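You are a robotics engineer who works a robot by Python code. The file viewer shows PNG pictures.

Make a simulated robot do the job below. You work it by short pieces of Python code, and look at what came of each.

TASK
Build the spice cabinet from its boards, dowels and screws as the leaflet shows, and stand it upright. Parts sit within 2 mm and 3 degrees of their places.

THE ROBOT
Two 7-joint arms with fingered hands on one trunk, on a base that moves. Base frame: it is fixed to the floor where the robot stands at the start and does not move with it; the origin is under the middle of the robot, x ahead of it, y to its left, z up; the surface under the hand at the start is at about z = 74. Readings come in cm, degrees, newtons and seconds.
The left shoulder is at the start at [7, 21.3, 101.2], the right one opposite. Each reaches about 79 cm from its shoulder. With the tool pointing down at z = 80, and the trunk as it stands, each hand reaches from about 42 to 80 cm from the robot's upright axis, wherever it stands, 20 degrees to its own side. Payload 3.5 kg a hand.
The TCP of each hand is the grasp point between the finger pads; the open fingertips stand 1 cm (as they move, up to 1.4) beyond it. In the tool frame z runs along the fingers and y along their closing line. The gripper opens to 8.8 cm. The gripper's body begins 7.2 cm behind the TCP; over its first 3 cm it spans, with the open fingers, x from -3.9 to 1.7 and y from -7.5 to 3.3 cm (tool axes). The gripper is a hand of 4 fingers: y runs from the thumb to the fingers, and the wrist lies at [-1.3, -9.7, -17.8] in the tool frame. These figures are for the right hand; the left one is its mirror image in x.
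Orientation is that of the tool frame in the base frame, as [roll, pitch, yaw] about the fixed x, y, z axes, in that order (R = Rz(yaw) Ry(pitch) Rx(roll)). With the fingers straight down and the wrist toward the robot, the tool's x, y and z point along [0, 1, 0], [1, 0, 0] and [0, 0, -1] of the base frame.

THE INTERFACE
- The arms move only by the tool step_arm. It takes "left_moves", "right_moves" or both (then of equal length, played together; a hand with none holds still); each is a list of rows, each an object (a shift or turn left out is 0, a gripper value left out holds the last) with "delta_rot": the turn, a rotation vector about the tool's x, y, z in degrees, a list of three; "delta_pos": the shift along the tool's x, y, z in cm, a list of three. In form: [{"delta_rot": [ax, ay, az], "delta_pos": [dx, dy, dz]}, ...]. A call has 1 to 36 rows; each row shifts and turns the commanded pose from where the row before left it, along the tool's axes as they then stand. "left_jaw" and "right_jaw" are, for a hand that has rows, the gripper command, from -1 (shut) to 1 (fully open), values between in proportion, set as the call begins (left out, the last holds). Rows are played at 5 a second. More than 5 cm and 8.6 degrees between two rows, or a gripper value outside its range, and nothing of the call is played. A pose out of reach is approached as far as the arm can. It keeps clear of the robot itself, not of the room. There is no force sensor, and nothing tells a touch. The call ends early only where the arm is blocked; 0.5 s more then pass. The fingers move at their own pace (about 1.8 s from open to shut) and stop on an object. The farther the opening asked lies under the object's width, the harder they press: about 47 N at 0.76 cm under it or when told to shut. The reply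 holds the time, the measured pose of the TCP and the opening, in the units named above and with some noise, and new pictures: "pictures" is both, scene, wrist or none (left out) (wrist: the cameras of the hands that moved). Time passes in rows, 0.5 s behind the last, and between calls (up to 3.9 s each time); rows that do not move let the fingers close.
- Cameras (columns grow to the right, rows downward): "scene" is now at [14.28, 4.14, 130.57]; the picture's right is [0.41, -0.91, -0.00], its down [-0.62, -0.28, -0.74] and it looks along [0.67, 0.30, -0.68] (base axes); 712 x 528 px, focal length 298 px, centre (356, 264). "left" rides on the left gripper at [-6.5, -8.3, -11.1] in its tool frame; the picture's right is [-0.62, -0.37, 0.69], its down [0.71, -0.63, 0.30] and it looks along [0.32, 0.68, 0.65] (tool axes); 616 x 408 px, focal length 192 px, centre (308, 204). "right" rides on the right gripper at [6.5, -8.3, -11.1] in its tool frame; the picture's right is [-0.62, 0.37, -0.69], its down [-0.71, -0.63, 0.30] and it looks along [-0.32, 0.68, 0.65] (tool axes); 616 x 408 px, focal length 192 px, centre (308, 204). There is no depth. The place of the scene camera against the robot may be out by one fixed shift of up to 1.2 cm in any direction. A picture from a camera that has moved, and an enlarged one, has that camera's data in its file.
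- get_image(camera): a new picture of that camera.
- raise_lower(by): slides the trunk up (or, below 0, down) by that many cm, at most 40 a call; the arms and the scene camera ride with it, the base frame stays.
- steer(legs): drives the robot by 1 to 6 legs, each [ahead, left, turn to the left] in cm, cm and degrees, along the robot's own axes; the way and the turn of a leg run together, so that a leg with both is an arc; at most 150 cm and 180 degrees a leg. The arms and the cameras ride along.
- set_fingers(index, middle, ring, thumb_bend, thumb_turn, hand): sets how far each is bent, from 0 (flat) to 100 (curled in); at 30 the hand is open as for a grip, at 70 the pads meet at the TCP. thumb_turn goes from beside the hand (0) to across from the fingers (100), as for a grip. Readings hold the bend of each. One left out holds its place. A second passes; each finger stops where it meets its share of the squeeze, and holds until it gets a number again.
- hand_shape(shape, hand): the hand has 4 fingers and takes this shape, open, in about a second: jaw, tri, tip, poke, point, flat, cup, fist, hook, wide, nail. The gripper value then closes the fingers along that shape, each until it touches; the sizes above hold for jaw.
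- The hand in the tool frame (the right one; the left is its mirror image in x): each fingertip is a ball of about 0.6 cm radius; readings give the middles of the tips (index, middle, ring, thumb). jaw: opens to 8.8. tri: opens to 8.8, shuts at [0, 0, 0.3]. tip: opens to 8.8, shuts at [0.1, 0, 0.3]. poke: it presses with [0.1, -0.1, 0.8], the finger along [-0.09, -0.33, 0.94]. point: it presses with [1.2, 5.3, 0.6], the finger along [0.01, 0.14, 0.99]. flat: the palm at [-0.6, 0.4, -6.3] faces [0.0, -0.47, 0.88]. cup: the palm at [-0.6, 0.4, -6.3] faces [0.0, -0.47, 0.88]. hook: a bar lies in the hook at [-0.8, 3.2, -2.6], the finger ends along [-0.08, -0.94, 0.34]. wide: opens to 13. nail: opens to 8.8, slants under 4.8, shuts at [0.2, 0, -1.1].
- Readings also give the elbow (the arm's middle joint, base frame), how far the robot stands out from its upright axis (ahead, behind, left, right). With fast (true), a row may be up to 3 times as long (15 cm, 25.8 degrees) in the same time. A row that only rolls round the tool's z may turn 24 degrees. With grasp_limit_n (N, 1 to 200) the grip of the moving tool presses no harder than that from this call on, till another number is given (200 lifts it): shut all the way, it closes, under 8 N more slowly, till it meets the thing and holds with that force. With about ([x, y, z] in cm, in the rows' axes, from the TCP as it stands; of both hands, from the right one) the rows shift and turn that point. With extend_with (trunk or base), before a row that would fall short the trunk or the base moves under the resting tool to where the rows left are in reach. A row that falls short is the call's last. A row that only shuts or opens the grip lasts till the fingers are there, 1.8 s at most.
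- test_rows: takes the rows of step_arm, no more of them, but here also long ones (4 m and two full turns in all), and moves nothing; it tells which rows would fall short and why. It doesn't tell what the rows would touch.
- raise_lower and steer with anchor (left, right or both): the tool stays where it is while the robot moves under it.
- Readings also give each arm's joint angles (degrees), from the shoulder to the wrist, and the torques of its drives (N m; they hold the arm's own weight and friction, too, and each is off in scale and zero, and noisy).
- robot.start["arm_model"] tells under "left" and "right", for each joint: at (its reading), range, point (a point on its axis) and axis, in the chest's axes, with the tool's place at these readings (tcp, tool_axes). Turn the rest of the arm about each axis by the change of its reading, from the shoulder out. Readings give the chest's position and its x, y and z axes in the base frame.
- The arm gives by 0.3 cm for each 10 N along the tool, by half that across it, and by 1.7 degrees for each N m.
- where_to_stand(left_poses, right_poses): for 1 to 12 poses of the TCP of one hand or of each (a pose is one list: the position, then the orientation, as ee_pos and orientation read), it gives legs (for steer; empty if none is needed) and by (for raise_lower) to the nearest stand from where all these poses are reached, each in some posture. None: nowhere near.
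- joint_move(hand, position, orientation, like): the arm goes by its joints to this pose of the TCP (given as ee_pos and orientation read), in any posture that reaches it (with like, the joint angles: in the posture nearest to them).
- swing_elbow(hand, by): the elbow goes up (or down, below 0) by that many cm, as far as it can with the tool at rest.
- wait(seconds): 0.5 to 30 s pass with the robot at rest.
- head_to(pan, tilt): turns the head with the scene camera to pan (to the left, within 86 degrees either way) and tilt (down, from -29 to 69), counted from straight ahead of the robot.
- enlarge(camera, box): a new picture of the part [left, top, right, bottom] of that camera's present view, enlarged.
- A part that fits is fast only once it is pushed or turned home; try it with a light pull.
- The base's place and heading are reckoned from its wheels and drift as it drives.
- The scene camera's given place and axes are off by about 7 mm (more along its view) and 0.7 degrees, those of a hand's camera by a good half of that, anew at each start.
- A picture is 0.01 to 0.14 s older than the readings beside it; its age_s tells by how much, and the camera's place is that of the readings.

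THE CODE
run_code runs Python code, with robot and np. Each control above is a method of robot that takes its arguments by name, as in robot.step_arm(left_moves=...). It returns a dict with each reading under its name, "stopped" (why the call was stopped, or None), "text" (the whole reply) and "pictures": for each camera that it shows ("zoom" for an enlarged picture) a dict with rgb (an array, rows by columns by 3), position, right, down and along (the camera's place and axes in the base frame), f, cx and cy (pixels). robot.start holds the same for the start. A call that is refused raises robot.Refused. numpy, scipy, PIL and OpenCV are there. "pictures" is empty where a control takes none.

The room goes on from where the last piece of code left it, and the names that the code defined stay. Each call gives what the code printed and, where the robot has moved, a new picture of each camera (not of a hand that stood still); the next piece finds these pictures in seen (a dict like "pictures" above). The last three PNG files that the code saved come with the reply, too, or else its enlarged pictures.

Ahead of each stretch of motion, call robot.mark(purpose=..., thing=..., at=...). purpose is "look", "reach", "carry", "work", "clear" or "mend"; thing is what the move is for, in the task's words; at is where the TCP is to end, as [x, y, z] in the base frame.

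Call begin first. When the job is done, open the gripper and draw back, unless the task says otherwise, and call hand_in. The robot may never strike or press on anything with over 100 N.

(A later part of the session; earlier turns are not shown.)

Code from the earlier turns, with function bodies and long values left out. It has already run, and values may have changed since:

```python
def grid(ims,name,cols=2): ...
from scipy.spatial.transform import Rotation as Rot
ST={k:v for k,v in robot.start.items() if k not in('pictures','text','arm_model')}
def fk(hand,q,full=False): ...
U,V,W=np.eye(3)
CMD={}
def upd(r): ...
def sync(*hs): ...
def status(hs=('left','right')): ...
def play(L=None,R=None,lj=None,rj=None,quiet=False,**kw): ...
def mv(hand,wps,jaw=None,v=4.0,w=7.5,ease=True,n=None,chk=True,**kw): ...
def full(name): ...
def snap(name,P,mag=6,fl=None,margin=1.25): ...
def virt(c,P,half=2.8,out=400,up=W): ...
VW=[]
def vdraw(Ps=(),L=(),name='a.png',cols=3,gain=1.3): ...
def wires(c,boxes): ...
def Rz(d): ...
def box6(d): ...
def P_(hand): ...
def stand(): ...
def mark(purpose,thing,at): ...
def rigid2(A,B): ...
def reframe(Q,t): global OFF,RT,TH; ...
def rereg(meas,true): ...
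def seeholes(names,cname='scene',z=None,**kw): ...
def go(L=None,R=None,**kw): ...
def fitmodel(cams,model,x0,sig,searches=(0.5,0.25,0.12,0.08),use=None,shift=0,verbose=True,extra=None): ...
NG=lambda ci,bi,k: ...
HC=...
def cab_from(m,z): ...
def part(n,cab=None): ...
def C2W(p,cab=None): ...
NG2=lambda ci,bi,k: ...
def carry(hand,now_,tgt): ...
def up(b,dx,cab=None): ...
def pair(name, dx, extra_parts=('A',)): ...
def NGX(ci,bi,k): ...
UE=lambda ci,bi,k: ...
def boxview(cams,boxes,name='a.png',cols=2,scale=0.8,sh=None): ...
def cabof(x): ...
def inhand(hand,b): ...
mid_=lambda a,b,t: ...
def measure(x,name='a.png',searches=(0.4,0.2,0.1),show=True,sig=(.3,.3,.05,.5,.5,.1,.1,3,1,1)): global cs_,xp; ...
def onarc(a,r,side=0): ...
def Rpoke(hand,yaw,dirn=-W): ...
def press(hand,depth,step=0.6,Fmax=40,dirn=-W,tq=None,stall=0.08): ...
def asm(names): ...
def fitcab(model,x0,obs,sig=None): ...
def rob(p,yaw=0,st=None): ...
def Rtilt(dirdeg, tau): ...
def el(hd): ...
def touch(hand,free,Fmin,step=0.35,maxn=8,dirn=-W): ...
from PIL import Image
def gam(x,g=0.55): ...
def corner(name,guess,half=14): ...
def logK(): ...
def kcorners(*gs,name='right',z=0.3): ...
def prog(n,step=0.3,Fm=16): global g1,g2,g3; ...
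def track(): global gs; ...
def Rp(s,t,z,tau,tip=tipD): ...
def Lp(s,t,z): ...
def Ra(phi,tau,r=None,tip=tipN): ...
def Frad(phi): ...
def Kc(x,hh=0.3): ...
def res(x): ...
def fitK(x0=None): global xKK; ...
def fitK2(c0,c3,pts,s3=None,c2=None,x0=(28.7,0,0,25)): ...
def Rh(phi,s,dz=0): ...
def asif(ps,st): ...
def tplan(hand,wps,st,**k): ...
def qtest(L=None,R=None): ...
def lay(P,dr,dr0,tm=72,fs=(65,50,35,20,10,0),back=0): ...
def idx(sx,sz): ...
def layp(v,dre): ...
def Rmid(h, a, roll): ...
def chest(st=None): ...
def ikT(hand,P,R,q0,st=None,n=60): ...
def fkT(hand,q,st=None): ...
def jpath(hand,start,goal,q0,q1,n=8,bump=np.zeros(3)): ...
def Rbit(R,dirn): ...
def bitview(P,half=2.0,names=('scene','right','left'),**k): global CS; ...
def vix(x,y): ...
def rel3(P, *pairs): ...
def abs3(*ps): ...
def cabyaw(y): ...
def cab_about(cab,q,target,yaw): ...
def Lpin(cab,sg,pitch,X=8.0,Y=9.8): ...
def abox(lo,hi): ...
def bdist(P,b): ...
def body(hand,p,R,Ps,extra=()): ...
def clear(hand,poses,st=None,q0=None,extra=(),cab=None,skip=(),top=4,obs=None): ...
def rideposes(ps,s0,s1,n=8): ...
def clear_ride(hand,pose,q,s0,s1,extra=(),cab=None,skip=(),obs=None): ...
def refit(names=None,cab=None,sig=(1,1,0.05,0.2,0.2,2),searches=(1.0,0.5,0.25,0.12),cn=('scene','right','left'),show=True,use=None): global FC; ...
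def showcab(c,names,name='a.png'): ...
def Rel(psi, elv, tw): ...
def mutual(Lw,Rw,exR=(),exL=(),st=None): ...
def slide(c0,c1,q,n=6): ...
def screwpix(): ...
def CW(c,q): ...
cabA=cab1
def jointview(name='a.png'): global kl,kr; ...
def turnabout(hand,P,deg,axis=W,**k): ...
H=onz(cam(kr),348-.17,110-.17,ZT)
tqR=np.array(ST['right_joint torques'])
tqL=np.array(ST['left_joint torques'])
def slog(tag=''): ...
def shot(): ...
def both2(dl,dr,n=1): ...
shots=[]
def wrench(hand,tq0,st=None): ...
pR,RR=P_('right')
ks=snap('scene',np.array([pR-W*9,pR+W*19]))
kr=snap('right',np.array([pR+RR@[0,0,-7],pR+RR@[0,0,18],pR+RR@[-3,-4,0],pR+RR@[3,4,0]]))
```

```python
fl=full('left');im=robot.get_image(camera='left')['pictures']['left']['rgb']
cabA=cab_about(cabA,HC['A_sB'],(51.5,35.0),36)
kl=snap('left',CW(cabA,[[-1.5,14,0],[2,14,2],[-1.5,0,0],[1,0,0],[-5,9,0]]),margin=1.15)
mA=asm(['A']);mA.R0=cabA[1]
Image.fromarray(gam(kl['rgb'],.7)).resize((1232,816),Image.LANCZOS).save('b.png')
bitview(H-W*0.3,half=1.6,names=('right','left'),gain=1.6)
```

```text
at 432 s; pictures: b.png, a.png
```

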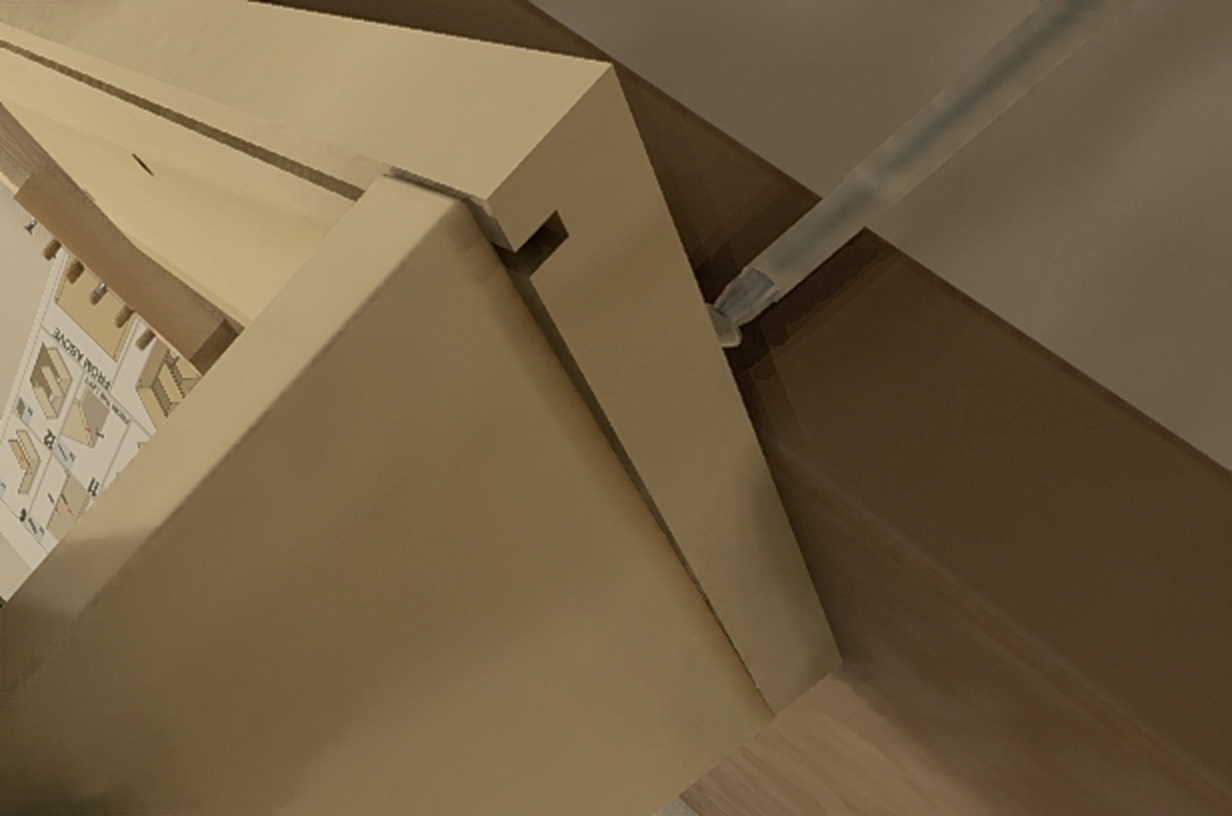

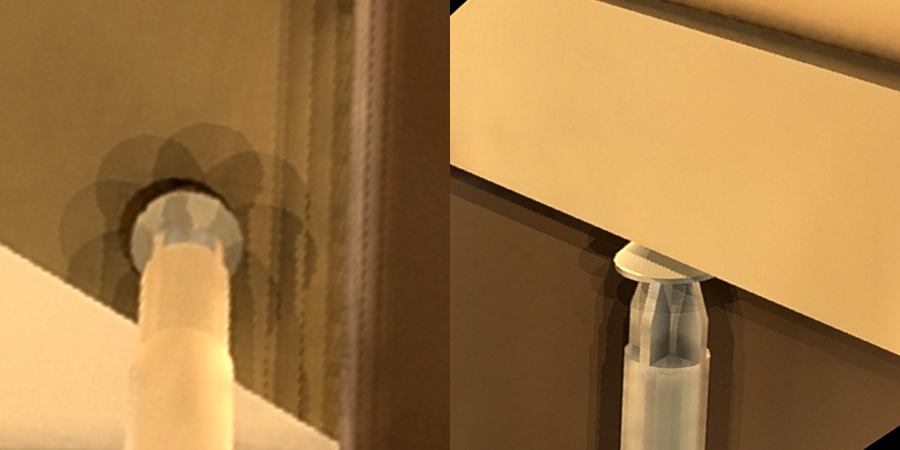

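```python
def headshot(P=None,half=1.2,out=270,camn='left'):
    P=H-W*0.9 if P is None else P
    c=snap(camn,np.array([P-W*half,P+W*half]));v=virt(c,P,half,out);shots.append(np.clip(v['rgb']*1.5,0,255).astype(np.uint8))
shots=[];headshot()
for dt in (0.5,0.63):
    upd(robot.wait(seconds=dt));headshot();print(ST['time_s'],wrench('right',tqR),ST['right_fingertips'])
grid(shots,'a.png',5)
```

```text
432.1 (array([  0.25,   1.73, -14.36]), array([-0.08,  0.47, -0.43])) [[0.72, 1.67, 0.16], [-0.59, 2.46, 0.28], [-2.24, 2.87, 0.04], [-1.69, -2.5, -0.12]]
432.7 (array([  1.89,   4.13, -15.5 ]), array([ 0.55,  0.24, -0.65])) [[0.72, 1.67, 0.16], [-0.59, 2.46, 0.28], [-2.24, 2.87, 0.04], [-1.93, -2.25, -0.1]]
at 433 s; pictures: scene, a.png
```

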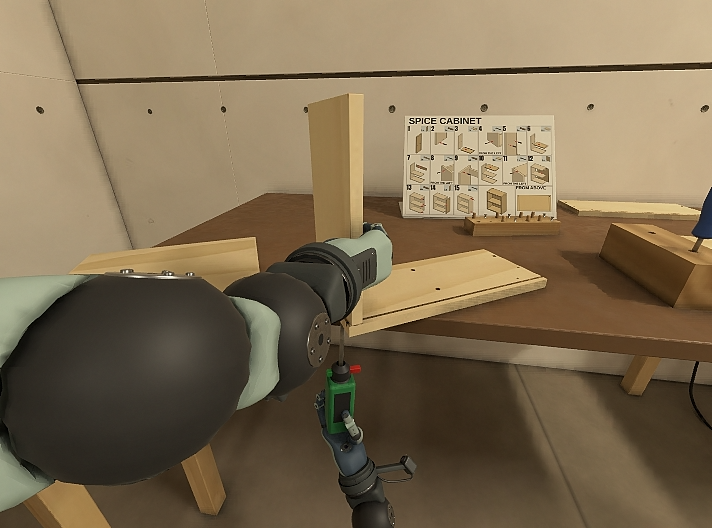

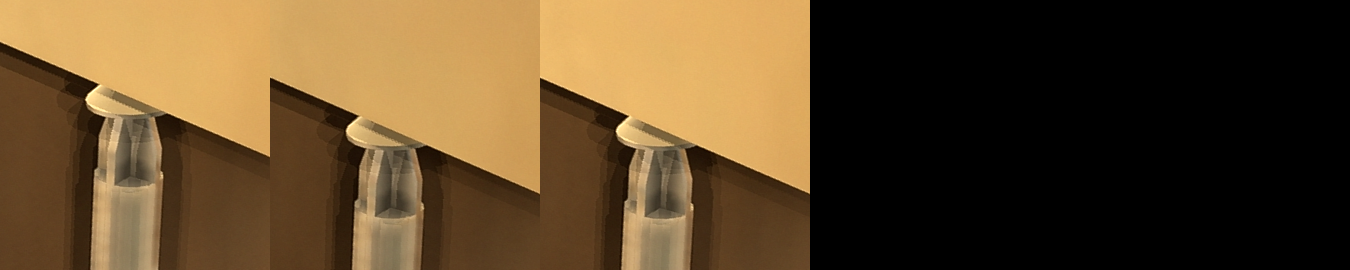

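```python
both2(0.3,-0.45,n=2);slog();print(wrench('right',tqR),ST['right_fingertips'])
kl=snap('left',CW(cabA,[[-1.5,14,0],[2,14,2],[-1.5,0,0],[1,0,0],[-5,9,0]]),margin=1.15);fl=full('left')
Image.fromarray(gam(kl['rgb'],.7)).resize((1232,816),Image.LANCZOS).save('b.png')
```

```text
z 56.62 cmd 56.74 FR [ 2.2  2.1 -6.2] FL [-2.7 -1.4  6.1] t 433.6
(array([-1.96,  0.36, -3.04]), array([-0.73,  1.25, -0.37])) [[0.72, 1.67, 0.16], [-0.59, 2.46, 0.28], [-2.24, 2.87, 0.04], [-1.89, -2.39, -0.13]]
at 434 s; pictures: scene, b.png
```

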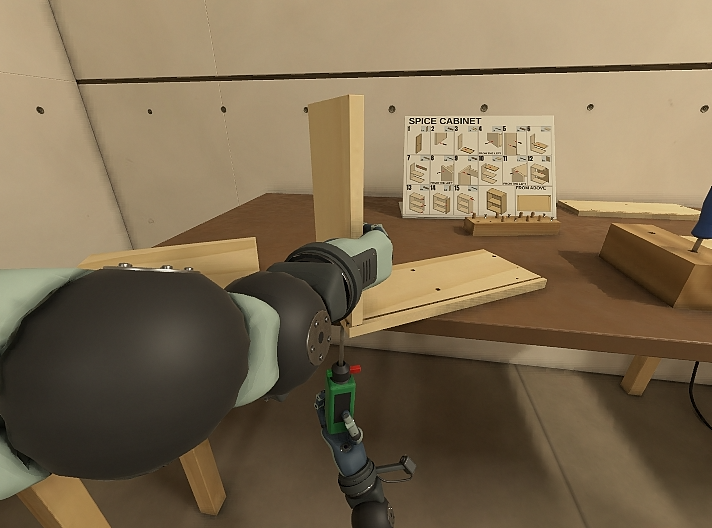

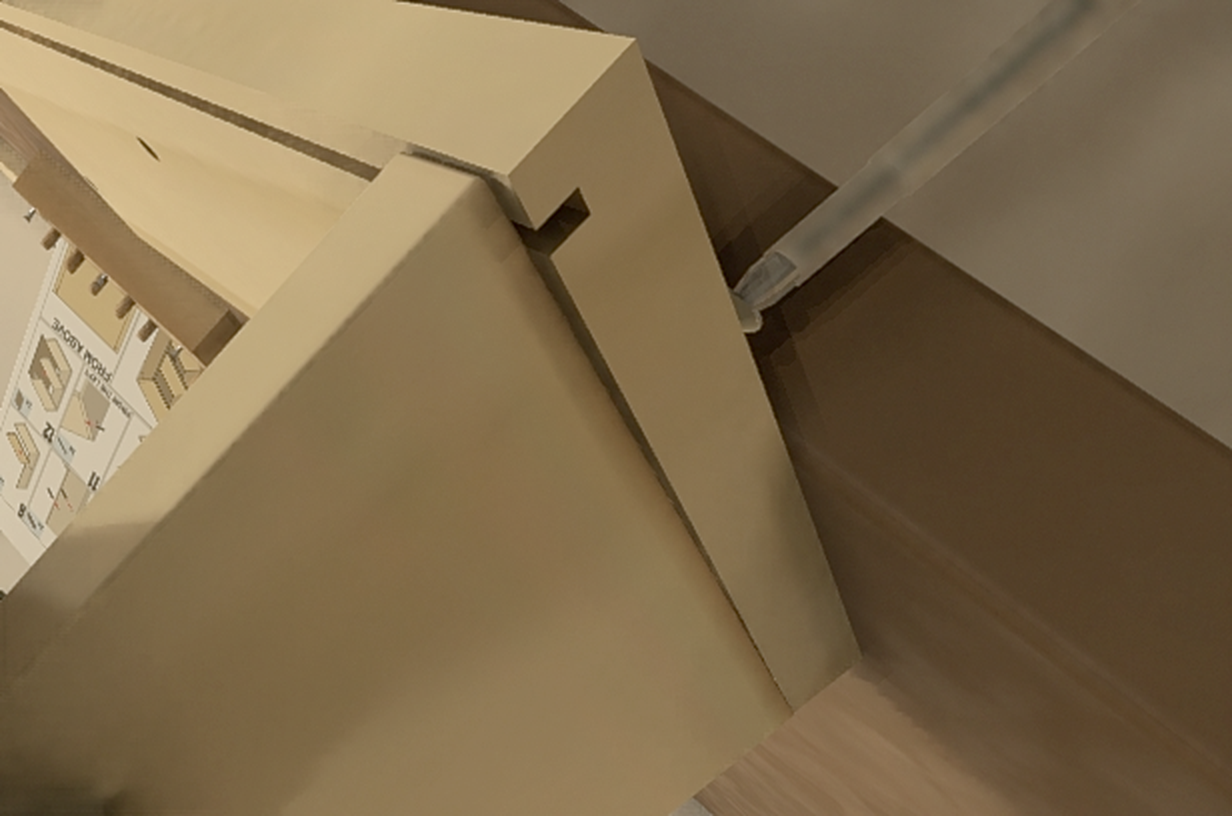

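```python
fl=full('left');print(fl.keys())
mA=asm(['A']);mA.R0=cabA[1]
obs=[(kl,[-1.5,14,0],636/2,38/2),(kl,[0,14,0],509/2,178/2),(kl,[-1.5,0,0],861/2,657/2),(kl,[0,0,0],793/2,712/2)]
fs=full('scene');obs+=[(fs,[-1.5,14,34],547,289),(fs,[0,0,34],484,250)]
x=fitcab(mA,np.r_[cabA[0],0,0,0],obs,np.array([2,2,1,2,2,5]))
xA=fitmodel([kl,fl],mA,x,(1,1,.5,1,1,2),(0.2,0.12,0.08),use=lambda ci,bi,key:True)
cL=(xA[:3],Rot.from_rotvec(np.radians(xA[3:6])).as_matrix()@cabA[1]);print(CW(cL,[-1.5,9,.75]),cL[1])
bitview(H-W*0.3,half=1.6,names=('right','left'),gain=1.6)
vdraw([CW(cL,[-1.5-d,9,.75]) for d in (0,.25,.5,.75)],wires(VW[1],[part('A',cL)]),gain=1.6)
```

```text
dict_keys(['name', 'p', 'M', 'f', 'cx', 'cy', 'rgb', 'sid', 'hd'])
pts [57.93 40.47 75.58 -0.97  0.4  -5.62] 1.2
fit [58.24 40.54 75.53 -0.22  0.06 -4.27] n 318 inl 308 edges 16 sd [0.03 0.01 0.02 0.05 0.05 0.04] shift 
[50.97 35.16 74.06] [[ 0.   -0.85  0.53]
 [ 0.   -0.53 -0.85]
 [ 1.    0.    0.  ]]
at 434 s; pictures: a.png
```

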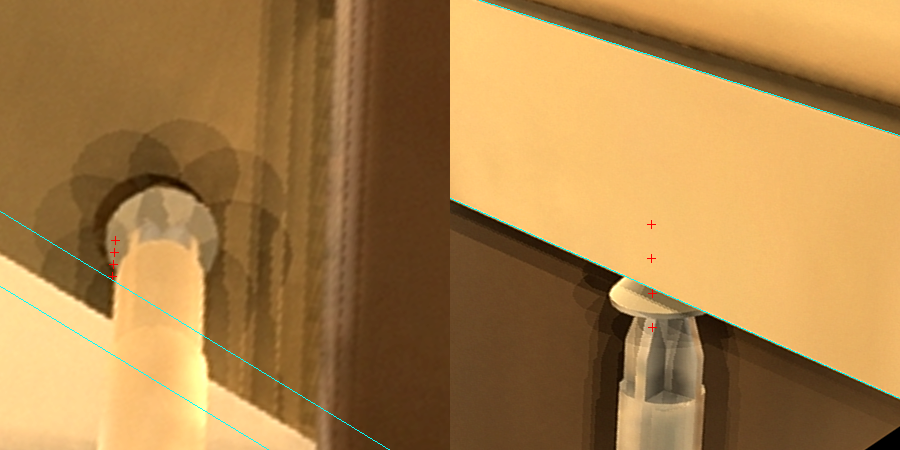

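```python
mark('mend','electric screwdriver',CMD['right'][0])
pR,RR=P_('right');ax=pR+RR@[-0.9,0,0]
p,R=CMD['right'];wp=[(ax+Rz(a)@(p-ax),Rz(a)@R) for a in (-9,-18,-27)]
for w_ in wp:
    mv('right',[w_],n=2,quiet=True);print(ST['right_fingertips'],wrench('right',tqR))
status()
```

```text
[[0.76, 1.85, 0.2], [-0.81, 2.43, 0.24], [-2.29, 2.78, 0.02], [-1.45, -2.53, 0.02]] (array([ 2.93,  3.11, -5.2 ]), array([ 0.4 , -0.1 , -0.19]))
[[0.59, 1.97, 0.26], [-0.79, 2.31, 0.28], [-2.48, 2.68, 0.06], [-1.16, -2.45, 0.09]] (array([-1.29, -2.61, -3.27]), array([-0.79,  0.96,  0.27]))
[[0.59, 1.97, 0.26], [-0.79, 2.31, 0.28], [-2.48, 2.68, 0.06], [-1.24, -2.52, 0.04]] (array([ 3.46, -4.54, -5.11]), array([-1.03,  0.14,  0.71]))
left at [50.76 34.61 84.26] dev [-0.04  0.13 -0.02] rot [ 0.7  0.2 -0.1] open 0.62 q [156, 21, 78, 114, 60, 24, -95]
right at [51.98 34.8  56.5 ] dev [-0.11  0.02 -0.24] rot [-0.3 -0.   0.3] open 2.61 q [32, -3, 112, 68, -70, -31, 28]
at 436 s; pictures: scene, right
```

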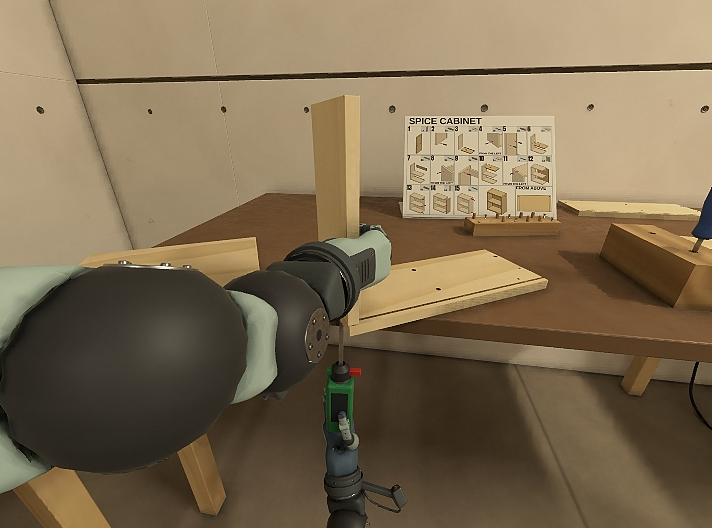

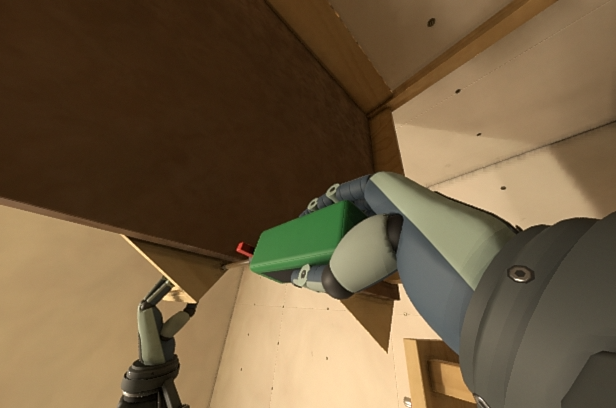

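```python
cabA=(cL[0],cabyaw(31.7))
kl=snap('left',CW(cabA,[[-1.5,14,0],[2,14,2],[-1.5,0,0],[1,0,0],[-5,9,0]]),margin=1.15)
Image.fromarray(gam(kl['rgb'],.7)).resize((1232,816),Image.LANCZOS).save('b.png')
bitview(H-W*0.3,half=1.6,names=('right','left'),gain=1.6)
```

```text
at 436 s; pictures: b.png, a.png
```

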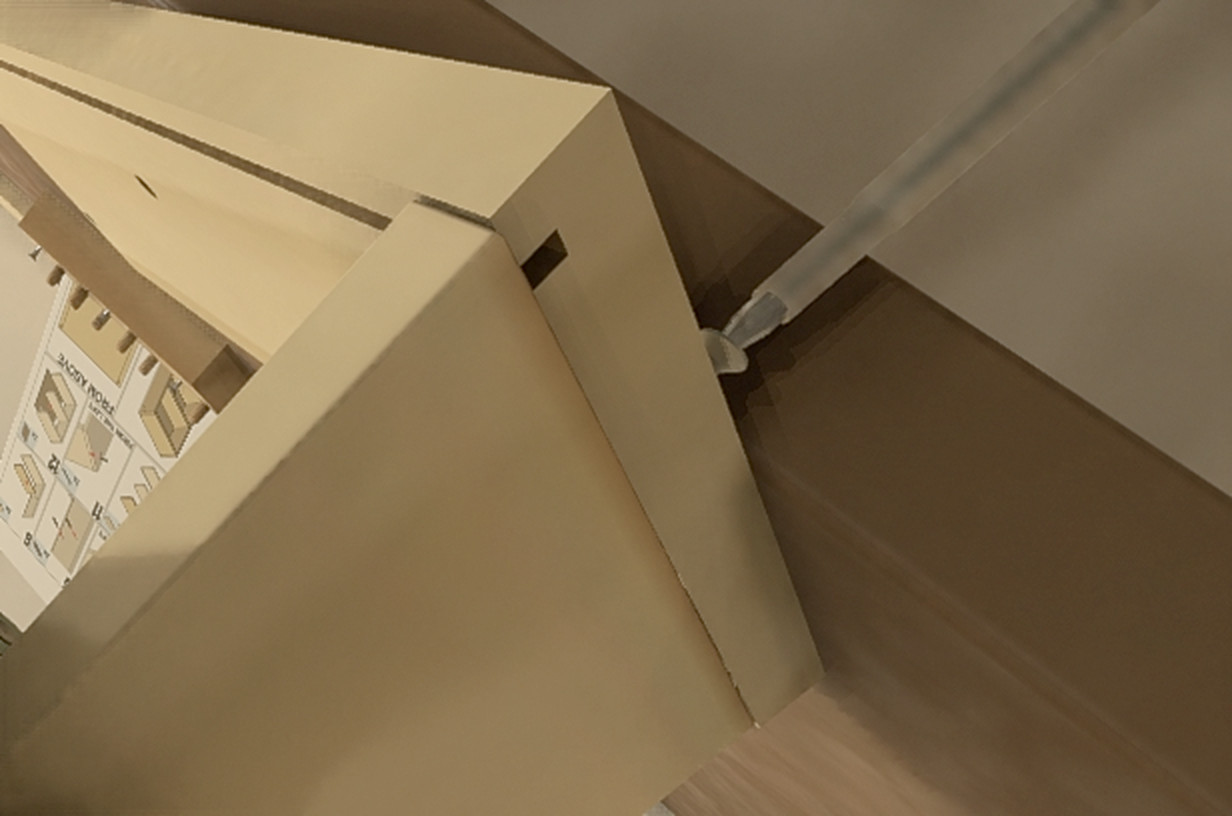

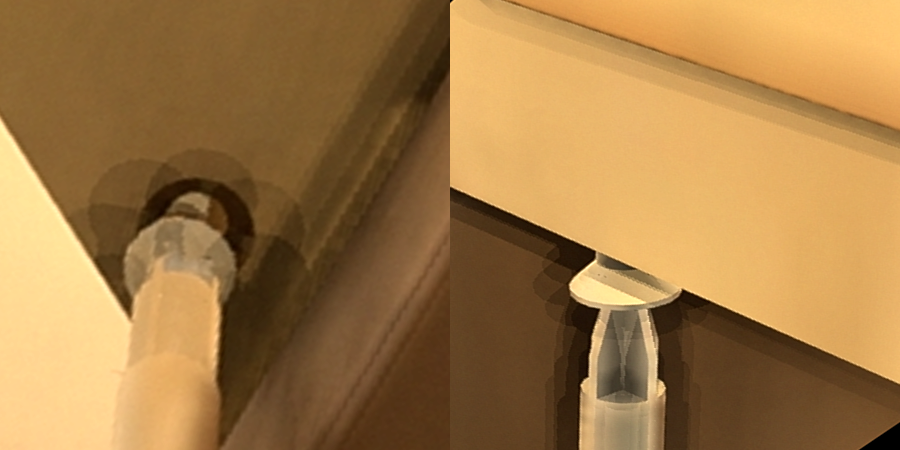

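```python
mark('work','screw',CMD['right'][0]+W*0.6)
shots=[];headshot(H-W*0.6)
both2(-0.75,0.75,n=3);slog();print(wrench('right',tqR),ST['right_fingertips']);headshot(H-W*0.6)
upd(robot.wait(seconds=0.7));slog();print(wrench('right',tqR),ST['right_fingertips']);headshot(H-W*0.6)
upd(robot.wait(seconds=0.7));slog();print(wrench('right',tqR),ST['right_fingertips']);headshot(H-W*0.6)
both2(0.6,-0.55,n=1);slog();headshot(H-W*0.6)
grid(shots,'a.png',5)
```

```text
z 56.73 cmd 57.49 FR [  6.7  -2.2 -18.1] FL [ 0.5 -0.8 18. ] t 437.1
(array([  0.96,  -8.6 , -11.61]), array([-2.26,  1.81,  0.63])) [[0.73, 1.58, 0.16], [-0.72, 2.47, 0.32], [-2.29, 3.0, 0.04], [-2.15, -2.28, -0.31]]
 z 56.77 cmd 57.49 FR [  6.3  -2.6 -17.7] FL [ 0.4 -1.1 18.5] t 438.1
(array([  2.13,  -7.26, -12.79]), array([-1.76,  1.3 ,  0.41])) [[0.73, 1.58, 0.16], [-0.72, 2.47, 0.32], [-2.29, 3.0, 0.04], [-2.15, -2.28, -0.31]]
 z 56.84 cmd 57.49 FR [  6.2  -2.7 -17.4] FL [-1.2 -0.4 17.9] t 439.1
(array([  2.67,  -6.11, -13.5 ]), array([-1.38,  1.08,  0.23])) [[0.73, 1.58, 0.16], [-0.72, 2.47, 0.32], [-2.29, 3.0, 0.04], [-2.15, -2.28, -0.31]]
 z 56.78 cmd 56.94 FR [ 5.5 -2.6 -7.2] FL [-1.  -0.1  7.3] t 440.1
at 440 s; pictures: scene, a.png
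```

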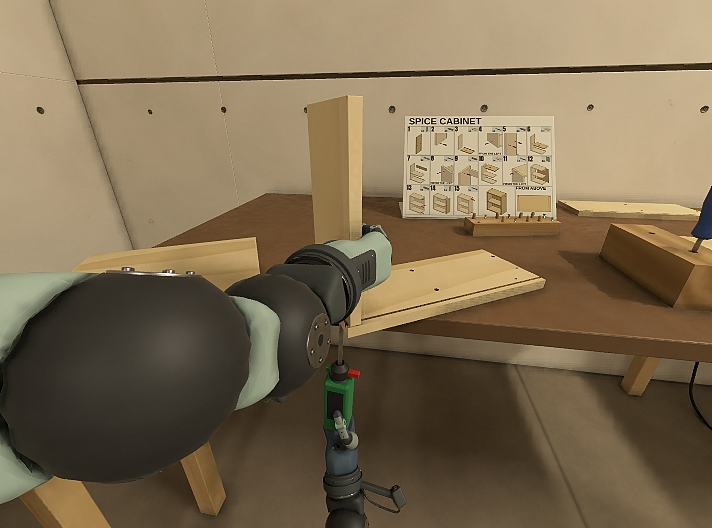

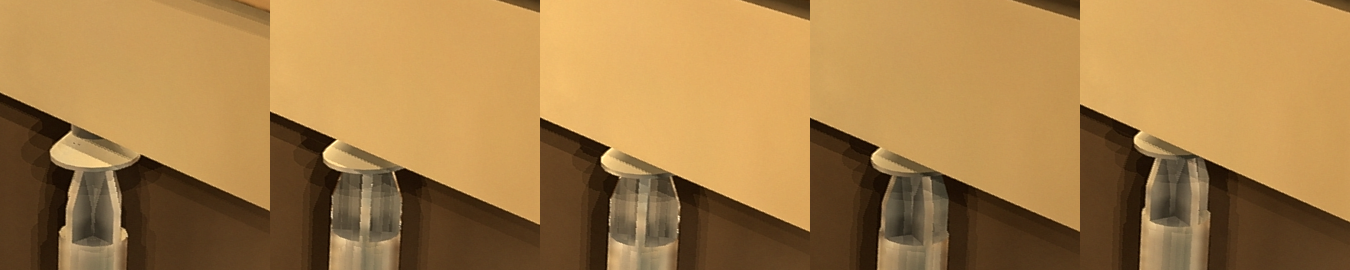

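```python
shots=[];HS=H-W*0.3
def rshot():
    c=snap('right',np.array([H-W*1,H+W*1]));v=virt(c,H,1.2,270);return np.clip(v['rgb']*1.7,0,255).astype(np.uint8)
rs=[]
both2(-0.85,1.0,n=3)
for i in range(4):
    slog();print(ST['right_fingertips'],ST['left_fingertips'][3]);headshot(HS);rs.append(rshot())
    if ST['right_fingertips'][3][0]<-2.9: break
    if i<3: upd(robot.wait(seconds=0.7))
both2(0.85,-0.8,n=1);slog();headshot(HS);rs.append(rshot())
while len(shots)<5: shots.append(shots[-1]);rs.append(rs[-1])
grid(shots+rs,'a.png',5)
```

```text
z 57.00 cmd 57.94 FR [  5.7  -2.7 -23.3] FL [-0.9 -0.3 20.7] t 441.0
[[0.73, 1.64, 0.14], [-0.7, 2.44, 0.28], [-2.29, 3.0, 0.04], [-2.07, -2.35, -0.22]] [0.21, -1.0, 0.27]
 z 57.21 cmd 57.94 FR [  5.9  -2.7 -20.9] FL [-0.5 -0.8 20. ] t 441.9
[[0.73, 1.64, 0.14], [-0.7, 2.44, 0.28], [-2.29, 3.0, 0.04], [-2.17, -2.17, -0.27]] [0.37, -1.03, 0.19]
 z 57.21 cmd 57.94 FR [  5.9  -2.7 -20.9] FL [-0.7 -0.8 20.4] t 442.7
[[0.73, 1.64, 0.14], [-0.7, 2.44, 0.28], [-2.29, 3.0, 0.04], [-2.17, -2.17, -0.27]] [0.37, -1.03, 0.19]
 z 57.22 cmd 57.94 FR [  5.8  -2.5 -20.7] FL [-0.8 -0.8 20.2] t 443.4
[[0.73, 1.64, 0.14], [-0.7, 2.44, 0.28], [-2.29, 3.0, 0.04], [-2.17, -2.17, -0.27]] [0.37, -1.03, 0.19]
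 z 57.08 cmd 57.14 FR [ 5.2 -2.5 -7. ] FL [-2.3 -0.2  7.1] t 443.9
at 444 s; pictures: scene, a.png
```

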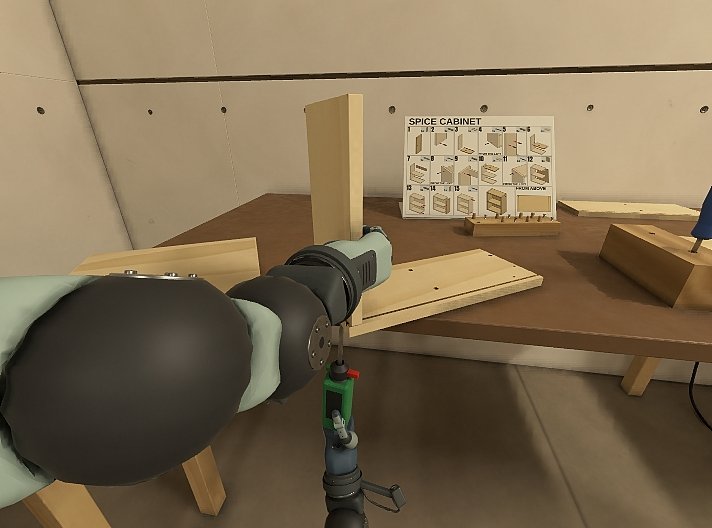

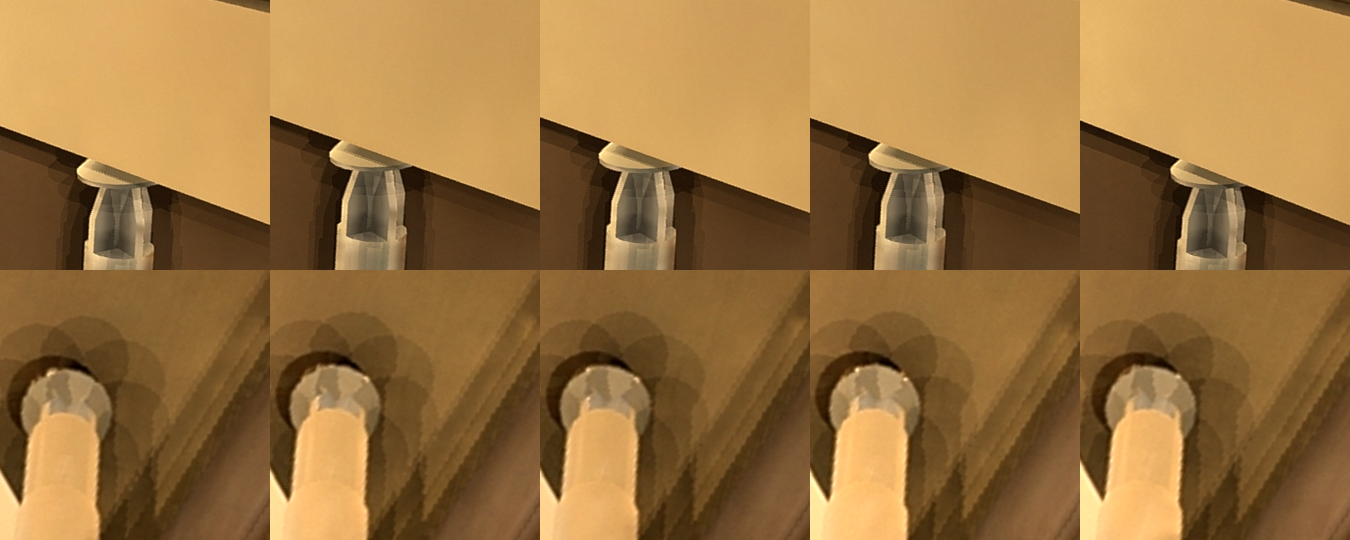

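```python
mark('mend','screw',CMD['right'][0])
cabA=cab_about(cabA,HC['A_sB'],(51.0,35.2),34.5)
def seam(out=330):
    P=CW(cabA,[0,13.2,0.2]);c=snap('left',np.array([P+W*1.5,P-W*1.5,P+U*1.5,P-U*1.5]));v=virt(c,P,1.3,out);return np.clip(v['rgb']*1.2,0,255).astype(np.uint8)
def below(out=330):
    c=snap('right',np.array([H-W*1,H+W*1]));v=virt(c,CW(cabA,[-1.5,9,.75]),1.2,out);return np.clip(v['rgb']*1.7,0,255).astype(np.uint8)
def rollR(a,n=2):
    pR,RR=P_('right');ax=pR+RR@[-0.9,0,0];p,R=CMD['right'];mv('right',[(ax+Rz(a)@(p-ax),Rz(a)@R)],n=n,quiet=True)
s1=[seam()];s2=[below()]
for a in (-12,-6,-6):
    rollR(a);print(ST['right_fingertips'],ST['right_joint angles']);s1.append(seam());s2.append(below())
grid(s1+s2,'a.png',4)
```

```text
[[0.69, 1.73, 0.21], [-0.79, 2.38, 0.29], [-2.44, 3.01, -0.04], [-2.01, -2.32, -0.25]] [30.2, -9.4, 116.0, 63.9, -74.6, -32.9, 20.2]
[[0.69, 1.73, 0.21], [-0.79, 2.38, 0.29], [-2.3, 3.02, -0.01], [-2.01, -2.32, -0.25]] [30.2, -9.4, 116.0, 63.9, -74.7, -32.8, 20.2]
[[0.73, 1.61, 0.19], [-0.79, 2.38, 0.29], [-2.3, 3.02, -0.01], [-2.23, -2.21, -0.31]] [30.2, -9.4, 116.0, 64.0, -74.6, -32.7, 20.2]
at 445 s; pictures: scene, right, a.png
```

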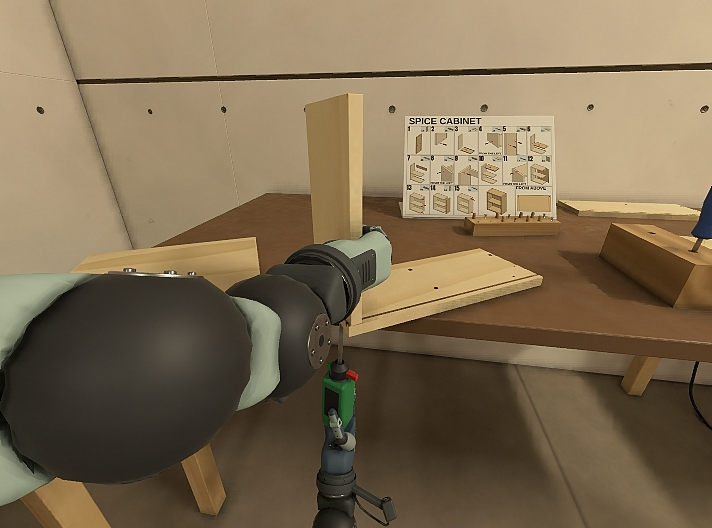

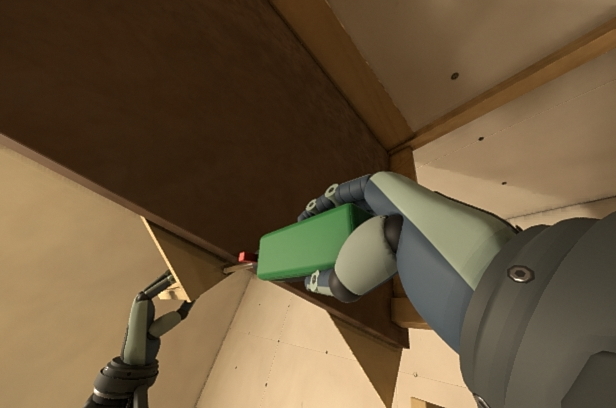

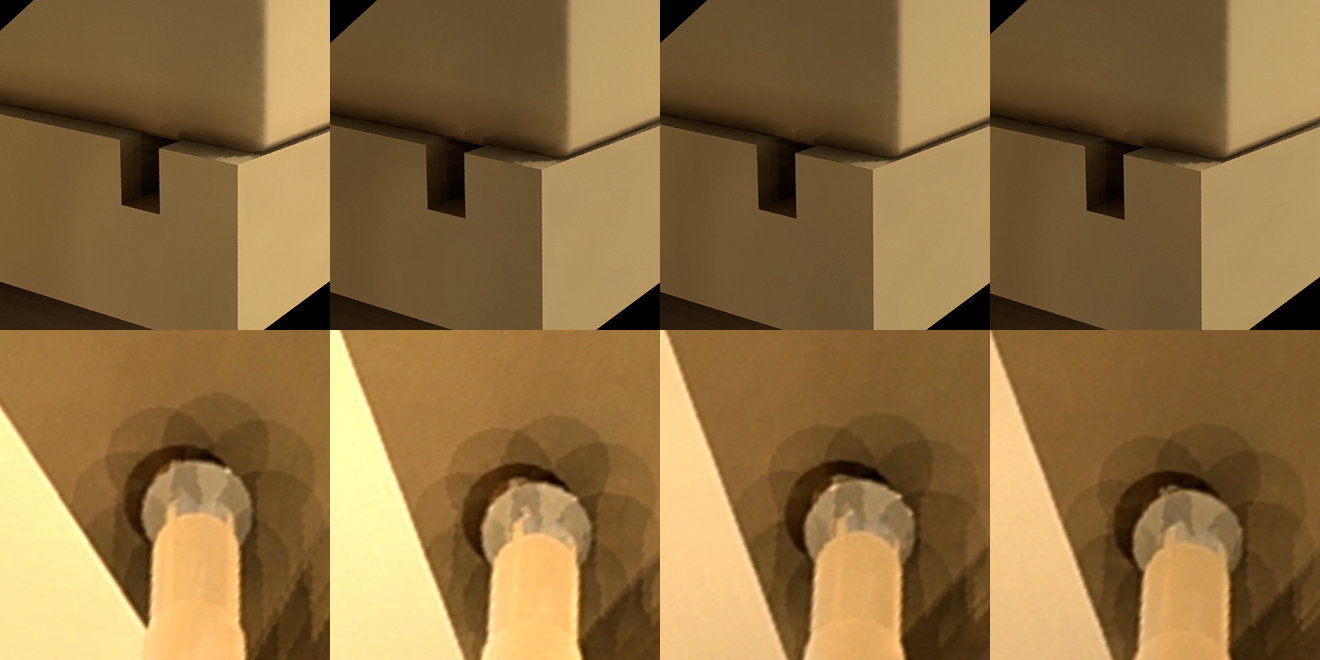

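```python
status();print({k:v for k,v in ST.items() if k.startswith('right') or 'short' in k or 'allow' in k});slog()
p,R=P_('right');print(np.degrees(np.arctan2(R[1,1],R[0,1])),np.degrees(np.arctan2(CMD['right'][1][1,1],CMD['right'][1][0,1])))
print(robot.test_rows(right_moves=[{'delta_rot':[0,0,-6]}])['text'][:400]);print(robot.test_rows(right_moves=[{'delta_rot':[0,0,0]}])['text'][:400]);print(robot.test_rows(right_moves=[{'delta_rot':[0,0,20]}]*4)['text'][:400])
```

```text
left at [50.66 34.59 84.04] dev [-0.14  0.11 -0.09] rot [ 0.5 -0.1  0.3] open 0.59 q [156, 21, 78, 114, 60, 24, -93]
right at [51.88 34.63 57.03] dev [ 0.16 -0.06 -0.11] rot [ 0.3  0.7 11.9] open 2.54 q [30, -9, 116, 64, -75, -33, 20]
{'right_ee_pos': [37.26, 51.8, 57.03], 'right_orientation': [0.0, 2.6, -59.5], 'right_opening': 2.54, 'right_shape': 'jaw', 'right_bend': [62.0, 54.0, 48.0, 60.0, 100.0], 'right_fingertips': [[0.73, 1.61, 0.19], [-0.79, 2.38, 0.29], [-2.3, 3.02, -0.01], [-2.23, -2.21, -0.31]], 'right_joint angles': [30.2, -9.4, 116.0, 64.0, -74.6, -32.7, 20.2], 'right_joint torques': [14.07, -9.49, 0.55, 8.44, -0.43, -2.7, 0.06], 'right_elbow': [19.56, 24.67, 40.76], "right joints allow a turn about the tool's z of": [130.0, 0.0], "left joints allow a turn about the tool's z of": [80.0, -40.0], 'cut short': 'leg 1', 'right hand out of reach, approached as far as the arm can': "row 1 (row 1: the arm would meet the robot's body; short by 0.0 cm and 3.0 degrees)"}
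 z 57.03 cmd 57.14 FR [ 8.5 -4.3 -6.6] FL [-0.8  0.   7. ] t 445.3
10.914586420879585 -0.972524632220223
right hand would fall short: row 1 (row 1: the arm would meet the robot's body; short by 0.0 cm and 6.0 degrees; the last pose is in reach with the trunk moved by -5.0 cm; with extend_with the robot looks for a place from which the rows are in reach)
right fingertips at the last pose, as now bent (base frame): [[38.9, 51.9, 57.3], [39.0, 53.6, 57.5], [39.0, 55.3, 57.3], [34.2, 53.0, 56.9]]
every row is in reach
right fingertips at the last pose, as now bent (base frame): [[38.9, 52.1, 57.3], [38.8, 53.8, 57.5], [38.6, 55.5, 57.3], [34.1, 52.7, 56.9]]
every row is in reach
right fingertips at the last pose, as now bent (base frame): [[37.2, 53.6, 57.4], [35.5, 53.8, 57.5], [33.9, 54.0, 57.3], [35.8, 49.1, 56.7]]
at 445 s; pictures: scene
```

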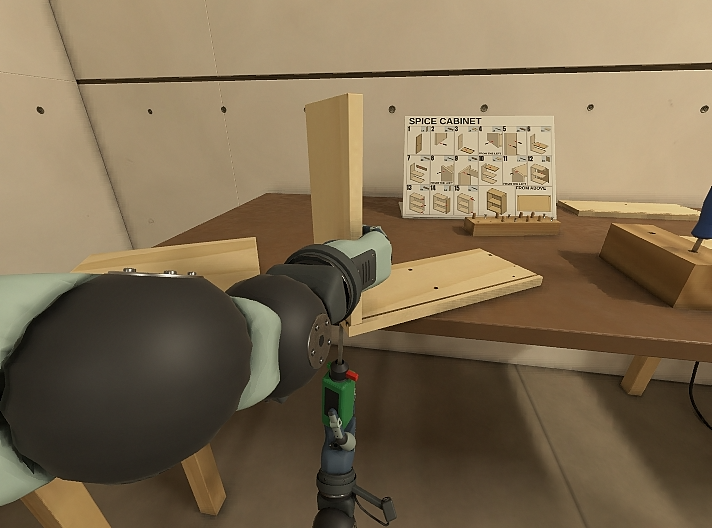

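```python
_play=play
def play(L=None,R=None,lj=None,rj=None,quiet=False,**kw):
    for k in [k for k in ST if 'out of reach' in k]: del ST[k]
    r=_play(L,R,lj,rj,quiet,**kw)
    bad=[k for k in r if 'out of reach' in k]
    if bad:
        print('SHORT',[(k,r[k]) for k in bad]);sync(*[k.split()[0] for k in bad]);raise RuntimeError('short')
    return r
p,R=CMD['right'];pR,RR=P_('right');ax=pR+RR@[-0.9,0,0];CMD['right']=(ax+Rz(12)@(p-ax),Rz(12)@R)
both2(0.2,-0.2);slog();print(ST['right_fingertips']);status()
s1=[seam()];s2=[below()]
turnabout('left',CW(cabA,HC['A_dB']),-2.0,n=2,quiet=True);slog();print(ST['right_fingertips'])
s1.append(seam());s2.append(below());grid(s1+s2,'a.png',2)
```

```text
z 57.02 cmd 56.94 FR [ 7.9 -4.5 -3.1] FL [-1.5  1.2  3. ] t 445.8
[[0.73, 1.61, 0.19], [-0.79, 2.38, 0.29], [-2.3, 3.02, -0.01], [-2.23, -2.21, -0.31]]
left at [50.65 34.58 84.05] dev [-0.15  0.1  -0.28] rot [0.5 0.  0.2] open 0.59 q [157, 21, 78, 114, 60, 24, -94]
right at [52.   34.73 57.02] dev [0.11 0.02 0.08] rot [ 0.4  0.8 -0.3] open 2.54 q [30, -10, 116, 63, -75, -33, 20]
 z 56.99 cmd 56.94 FR [ 7.6 -4.1 -3.8] FL [-0.4  0.4  3.8] t 446.5
[[0.73, 1.61, 0.19], [-0.79, 2.38, 0.29], [-2.23, 3.11, 0.03], [-2.23, -2.21, -0.31]]
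at 447 s; pictures: scene, a.png
```

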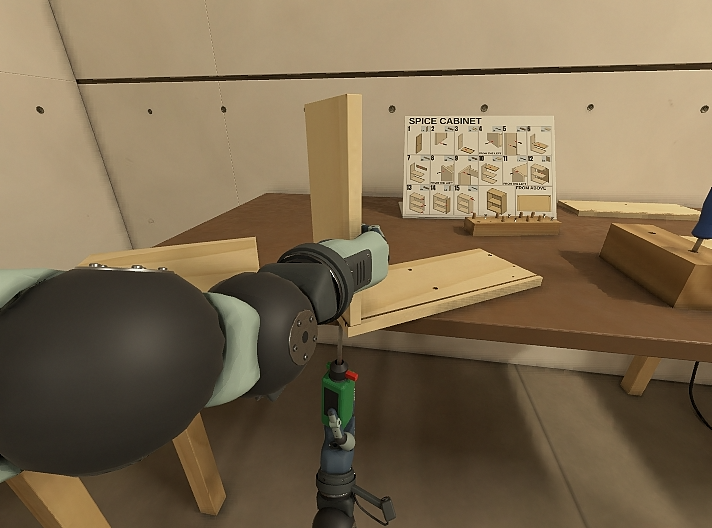

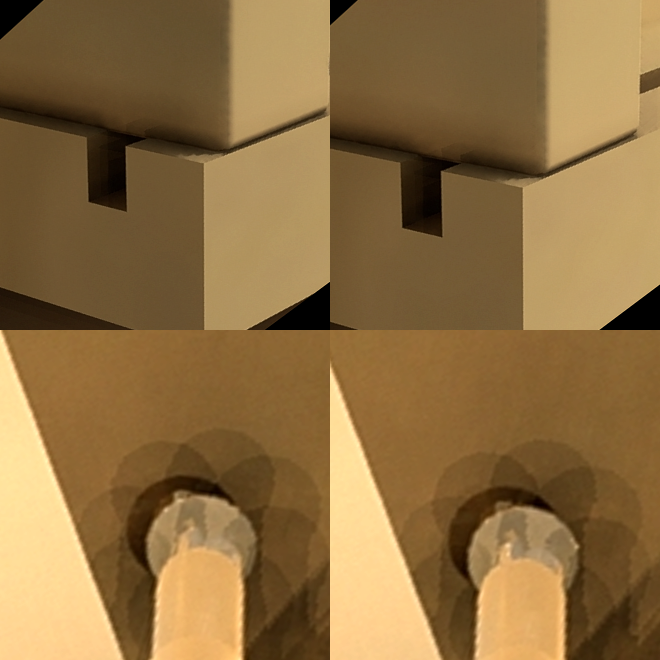

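```python
both2(-0.15,-0.9,n=3);slog();print(ST['right_fingertips']);s1=[seam()];s2=[below()]
rollR(45,n=7);print(ST['right_fingertips']);status();s1.append(seam());s2.append(below());grid(s1+s2,'b.png',2)
bitview(H-W*0.8,half=2.0,names=('right','left'),gain=1.6)
```

```text
z 56.06 cmd 56.04 FR [ 3.  -3.7  0.9] FL [-0.8 -0.   4.7] t 448.1
[[0.61, 1.58, 0.2], [-0.79, 2.38, 0.29], [-2.31, 3.01, 0.05], [-2.28, -2.2, -0.25]]
[[0.65, 1.64, 0.21], [-0.79, 2.38, 0.29], [-2.31, 3.01, 0.05], [-2.21, -2.23, -0.14]]
left at [50.45 34.67 84.16] dev [-0.22  0.02 -0.02] rot [ 0.6 -0.1  0.1] open 0.63 q [156, 23, 78, 116, 58, 24, -96]
right at [52.41 35.3  56.11] dev [-0.01  0.06  0.07] rot [ 0.3  0.  -0. ] open 2.47 q [34, 8, 110, 74, -56, -39, 53]
at 450 s; pictures: scene, right, b.png, a.png
```

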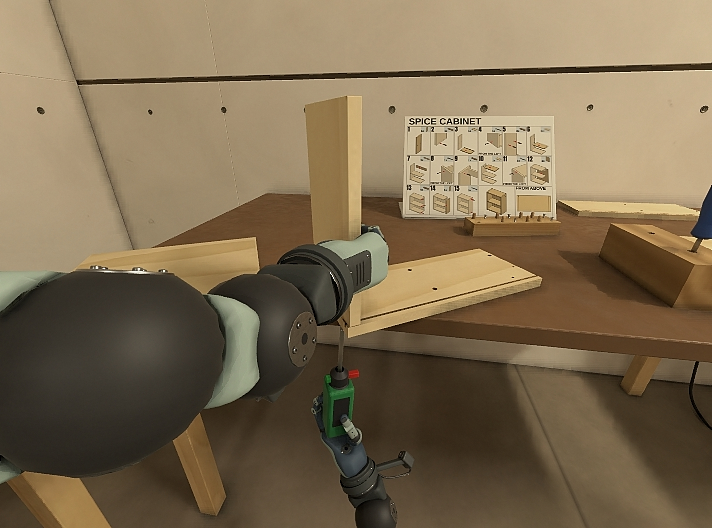

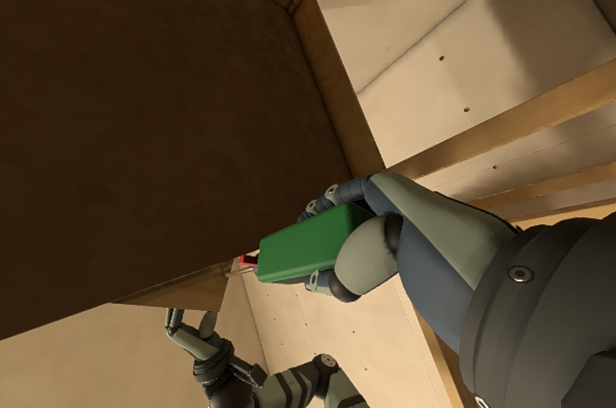

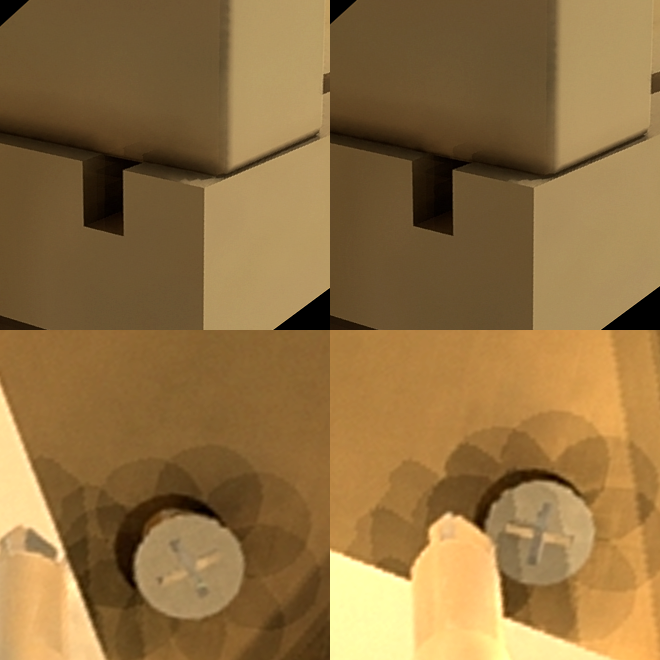

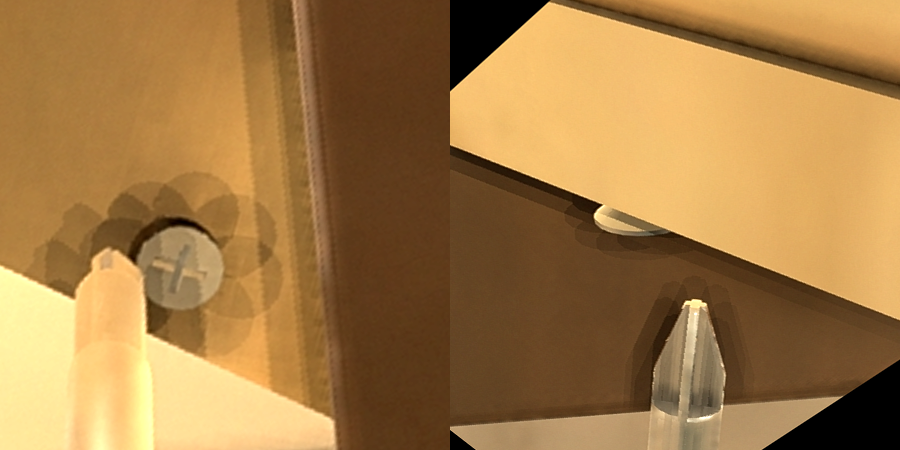

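```python
s1=[seam()];s2=[below()]
for a in (-1.5,-1.5):
    turnabout('left',CW(cabA,HC['A_dB']),a,n=2,quiet=True);slog();s1.append(seam());s2.append(below())
grid(s1+s2,'a.png',3)
```

```text
z 56.13 cmd 56.04 FR [-0.5  1.1 -0.2] FL [1.5 0.4 5.7] t 450.4
 z 56.12 cmd 56.04 FR [-0.4  1.  -0.2] FL [2.1 0.1 4.4] t 451.2
at 451 s; pictures: scene, left, a.png
```

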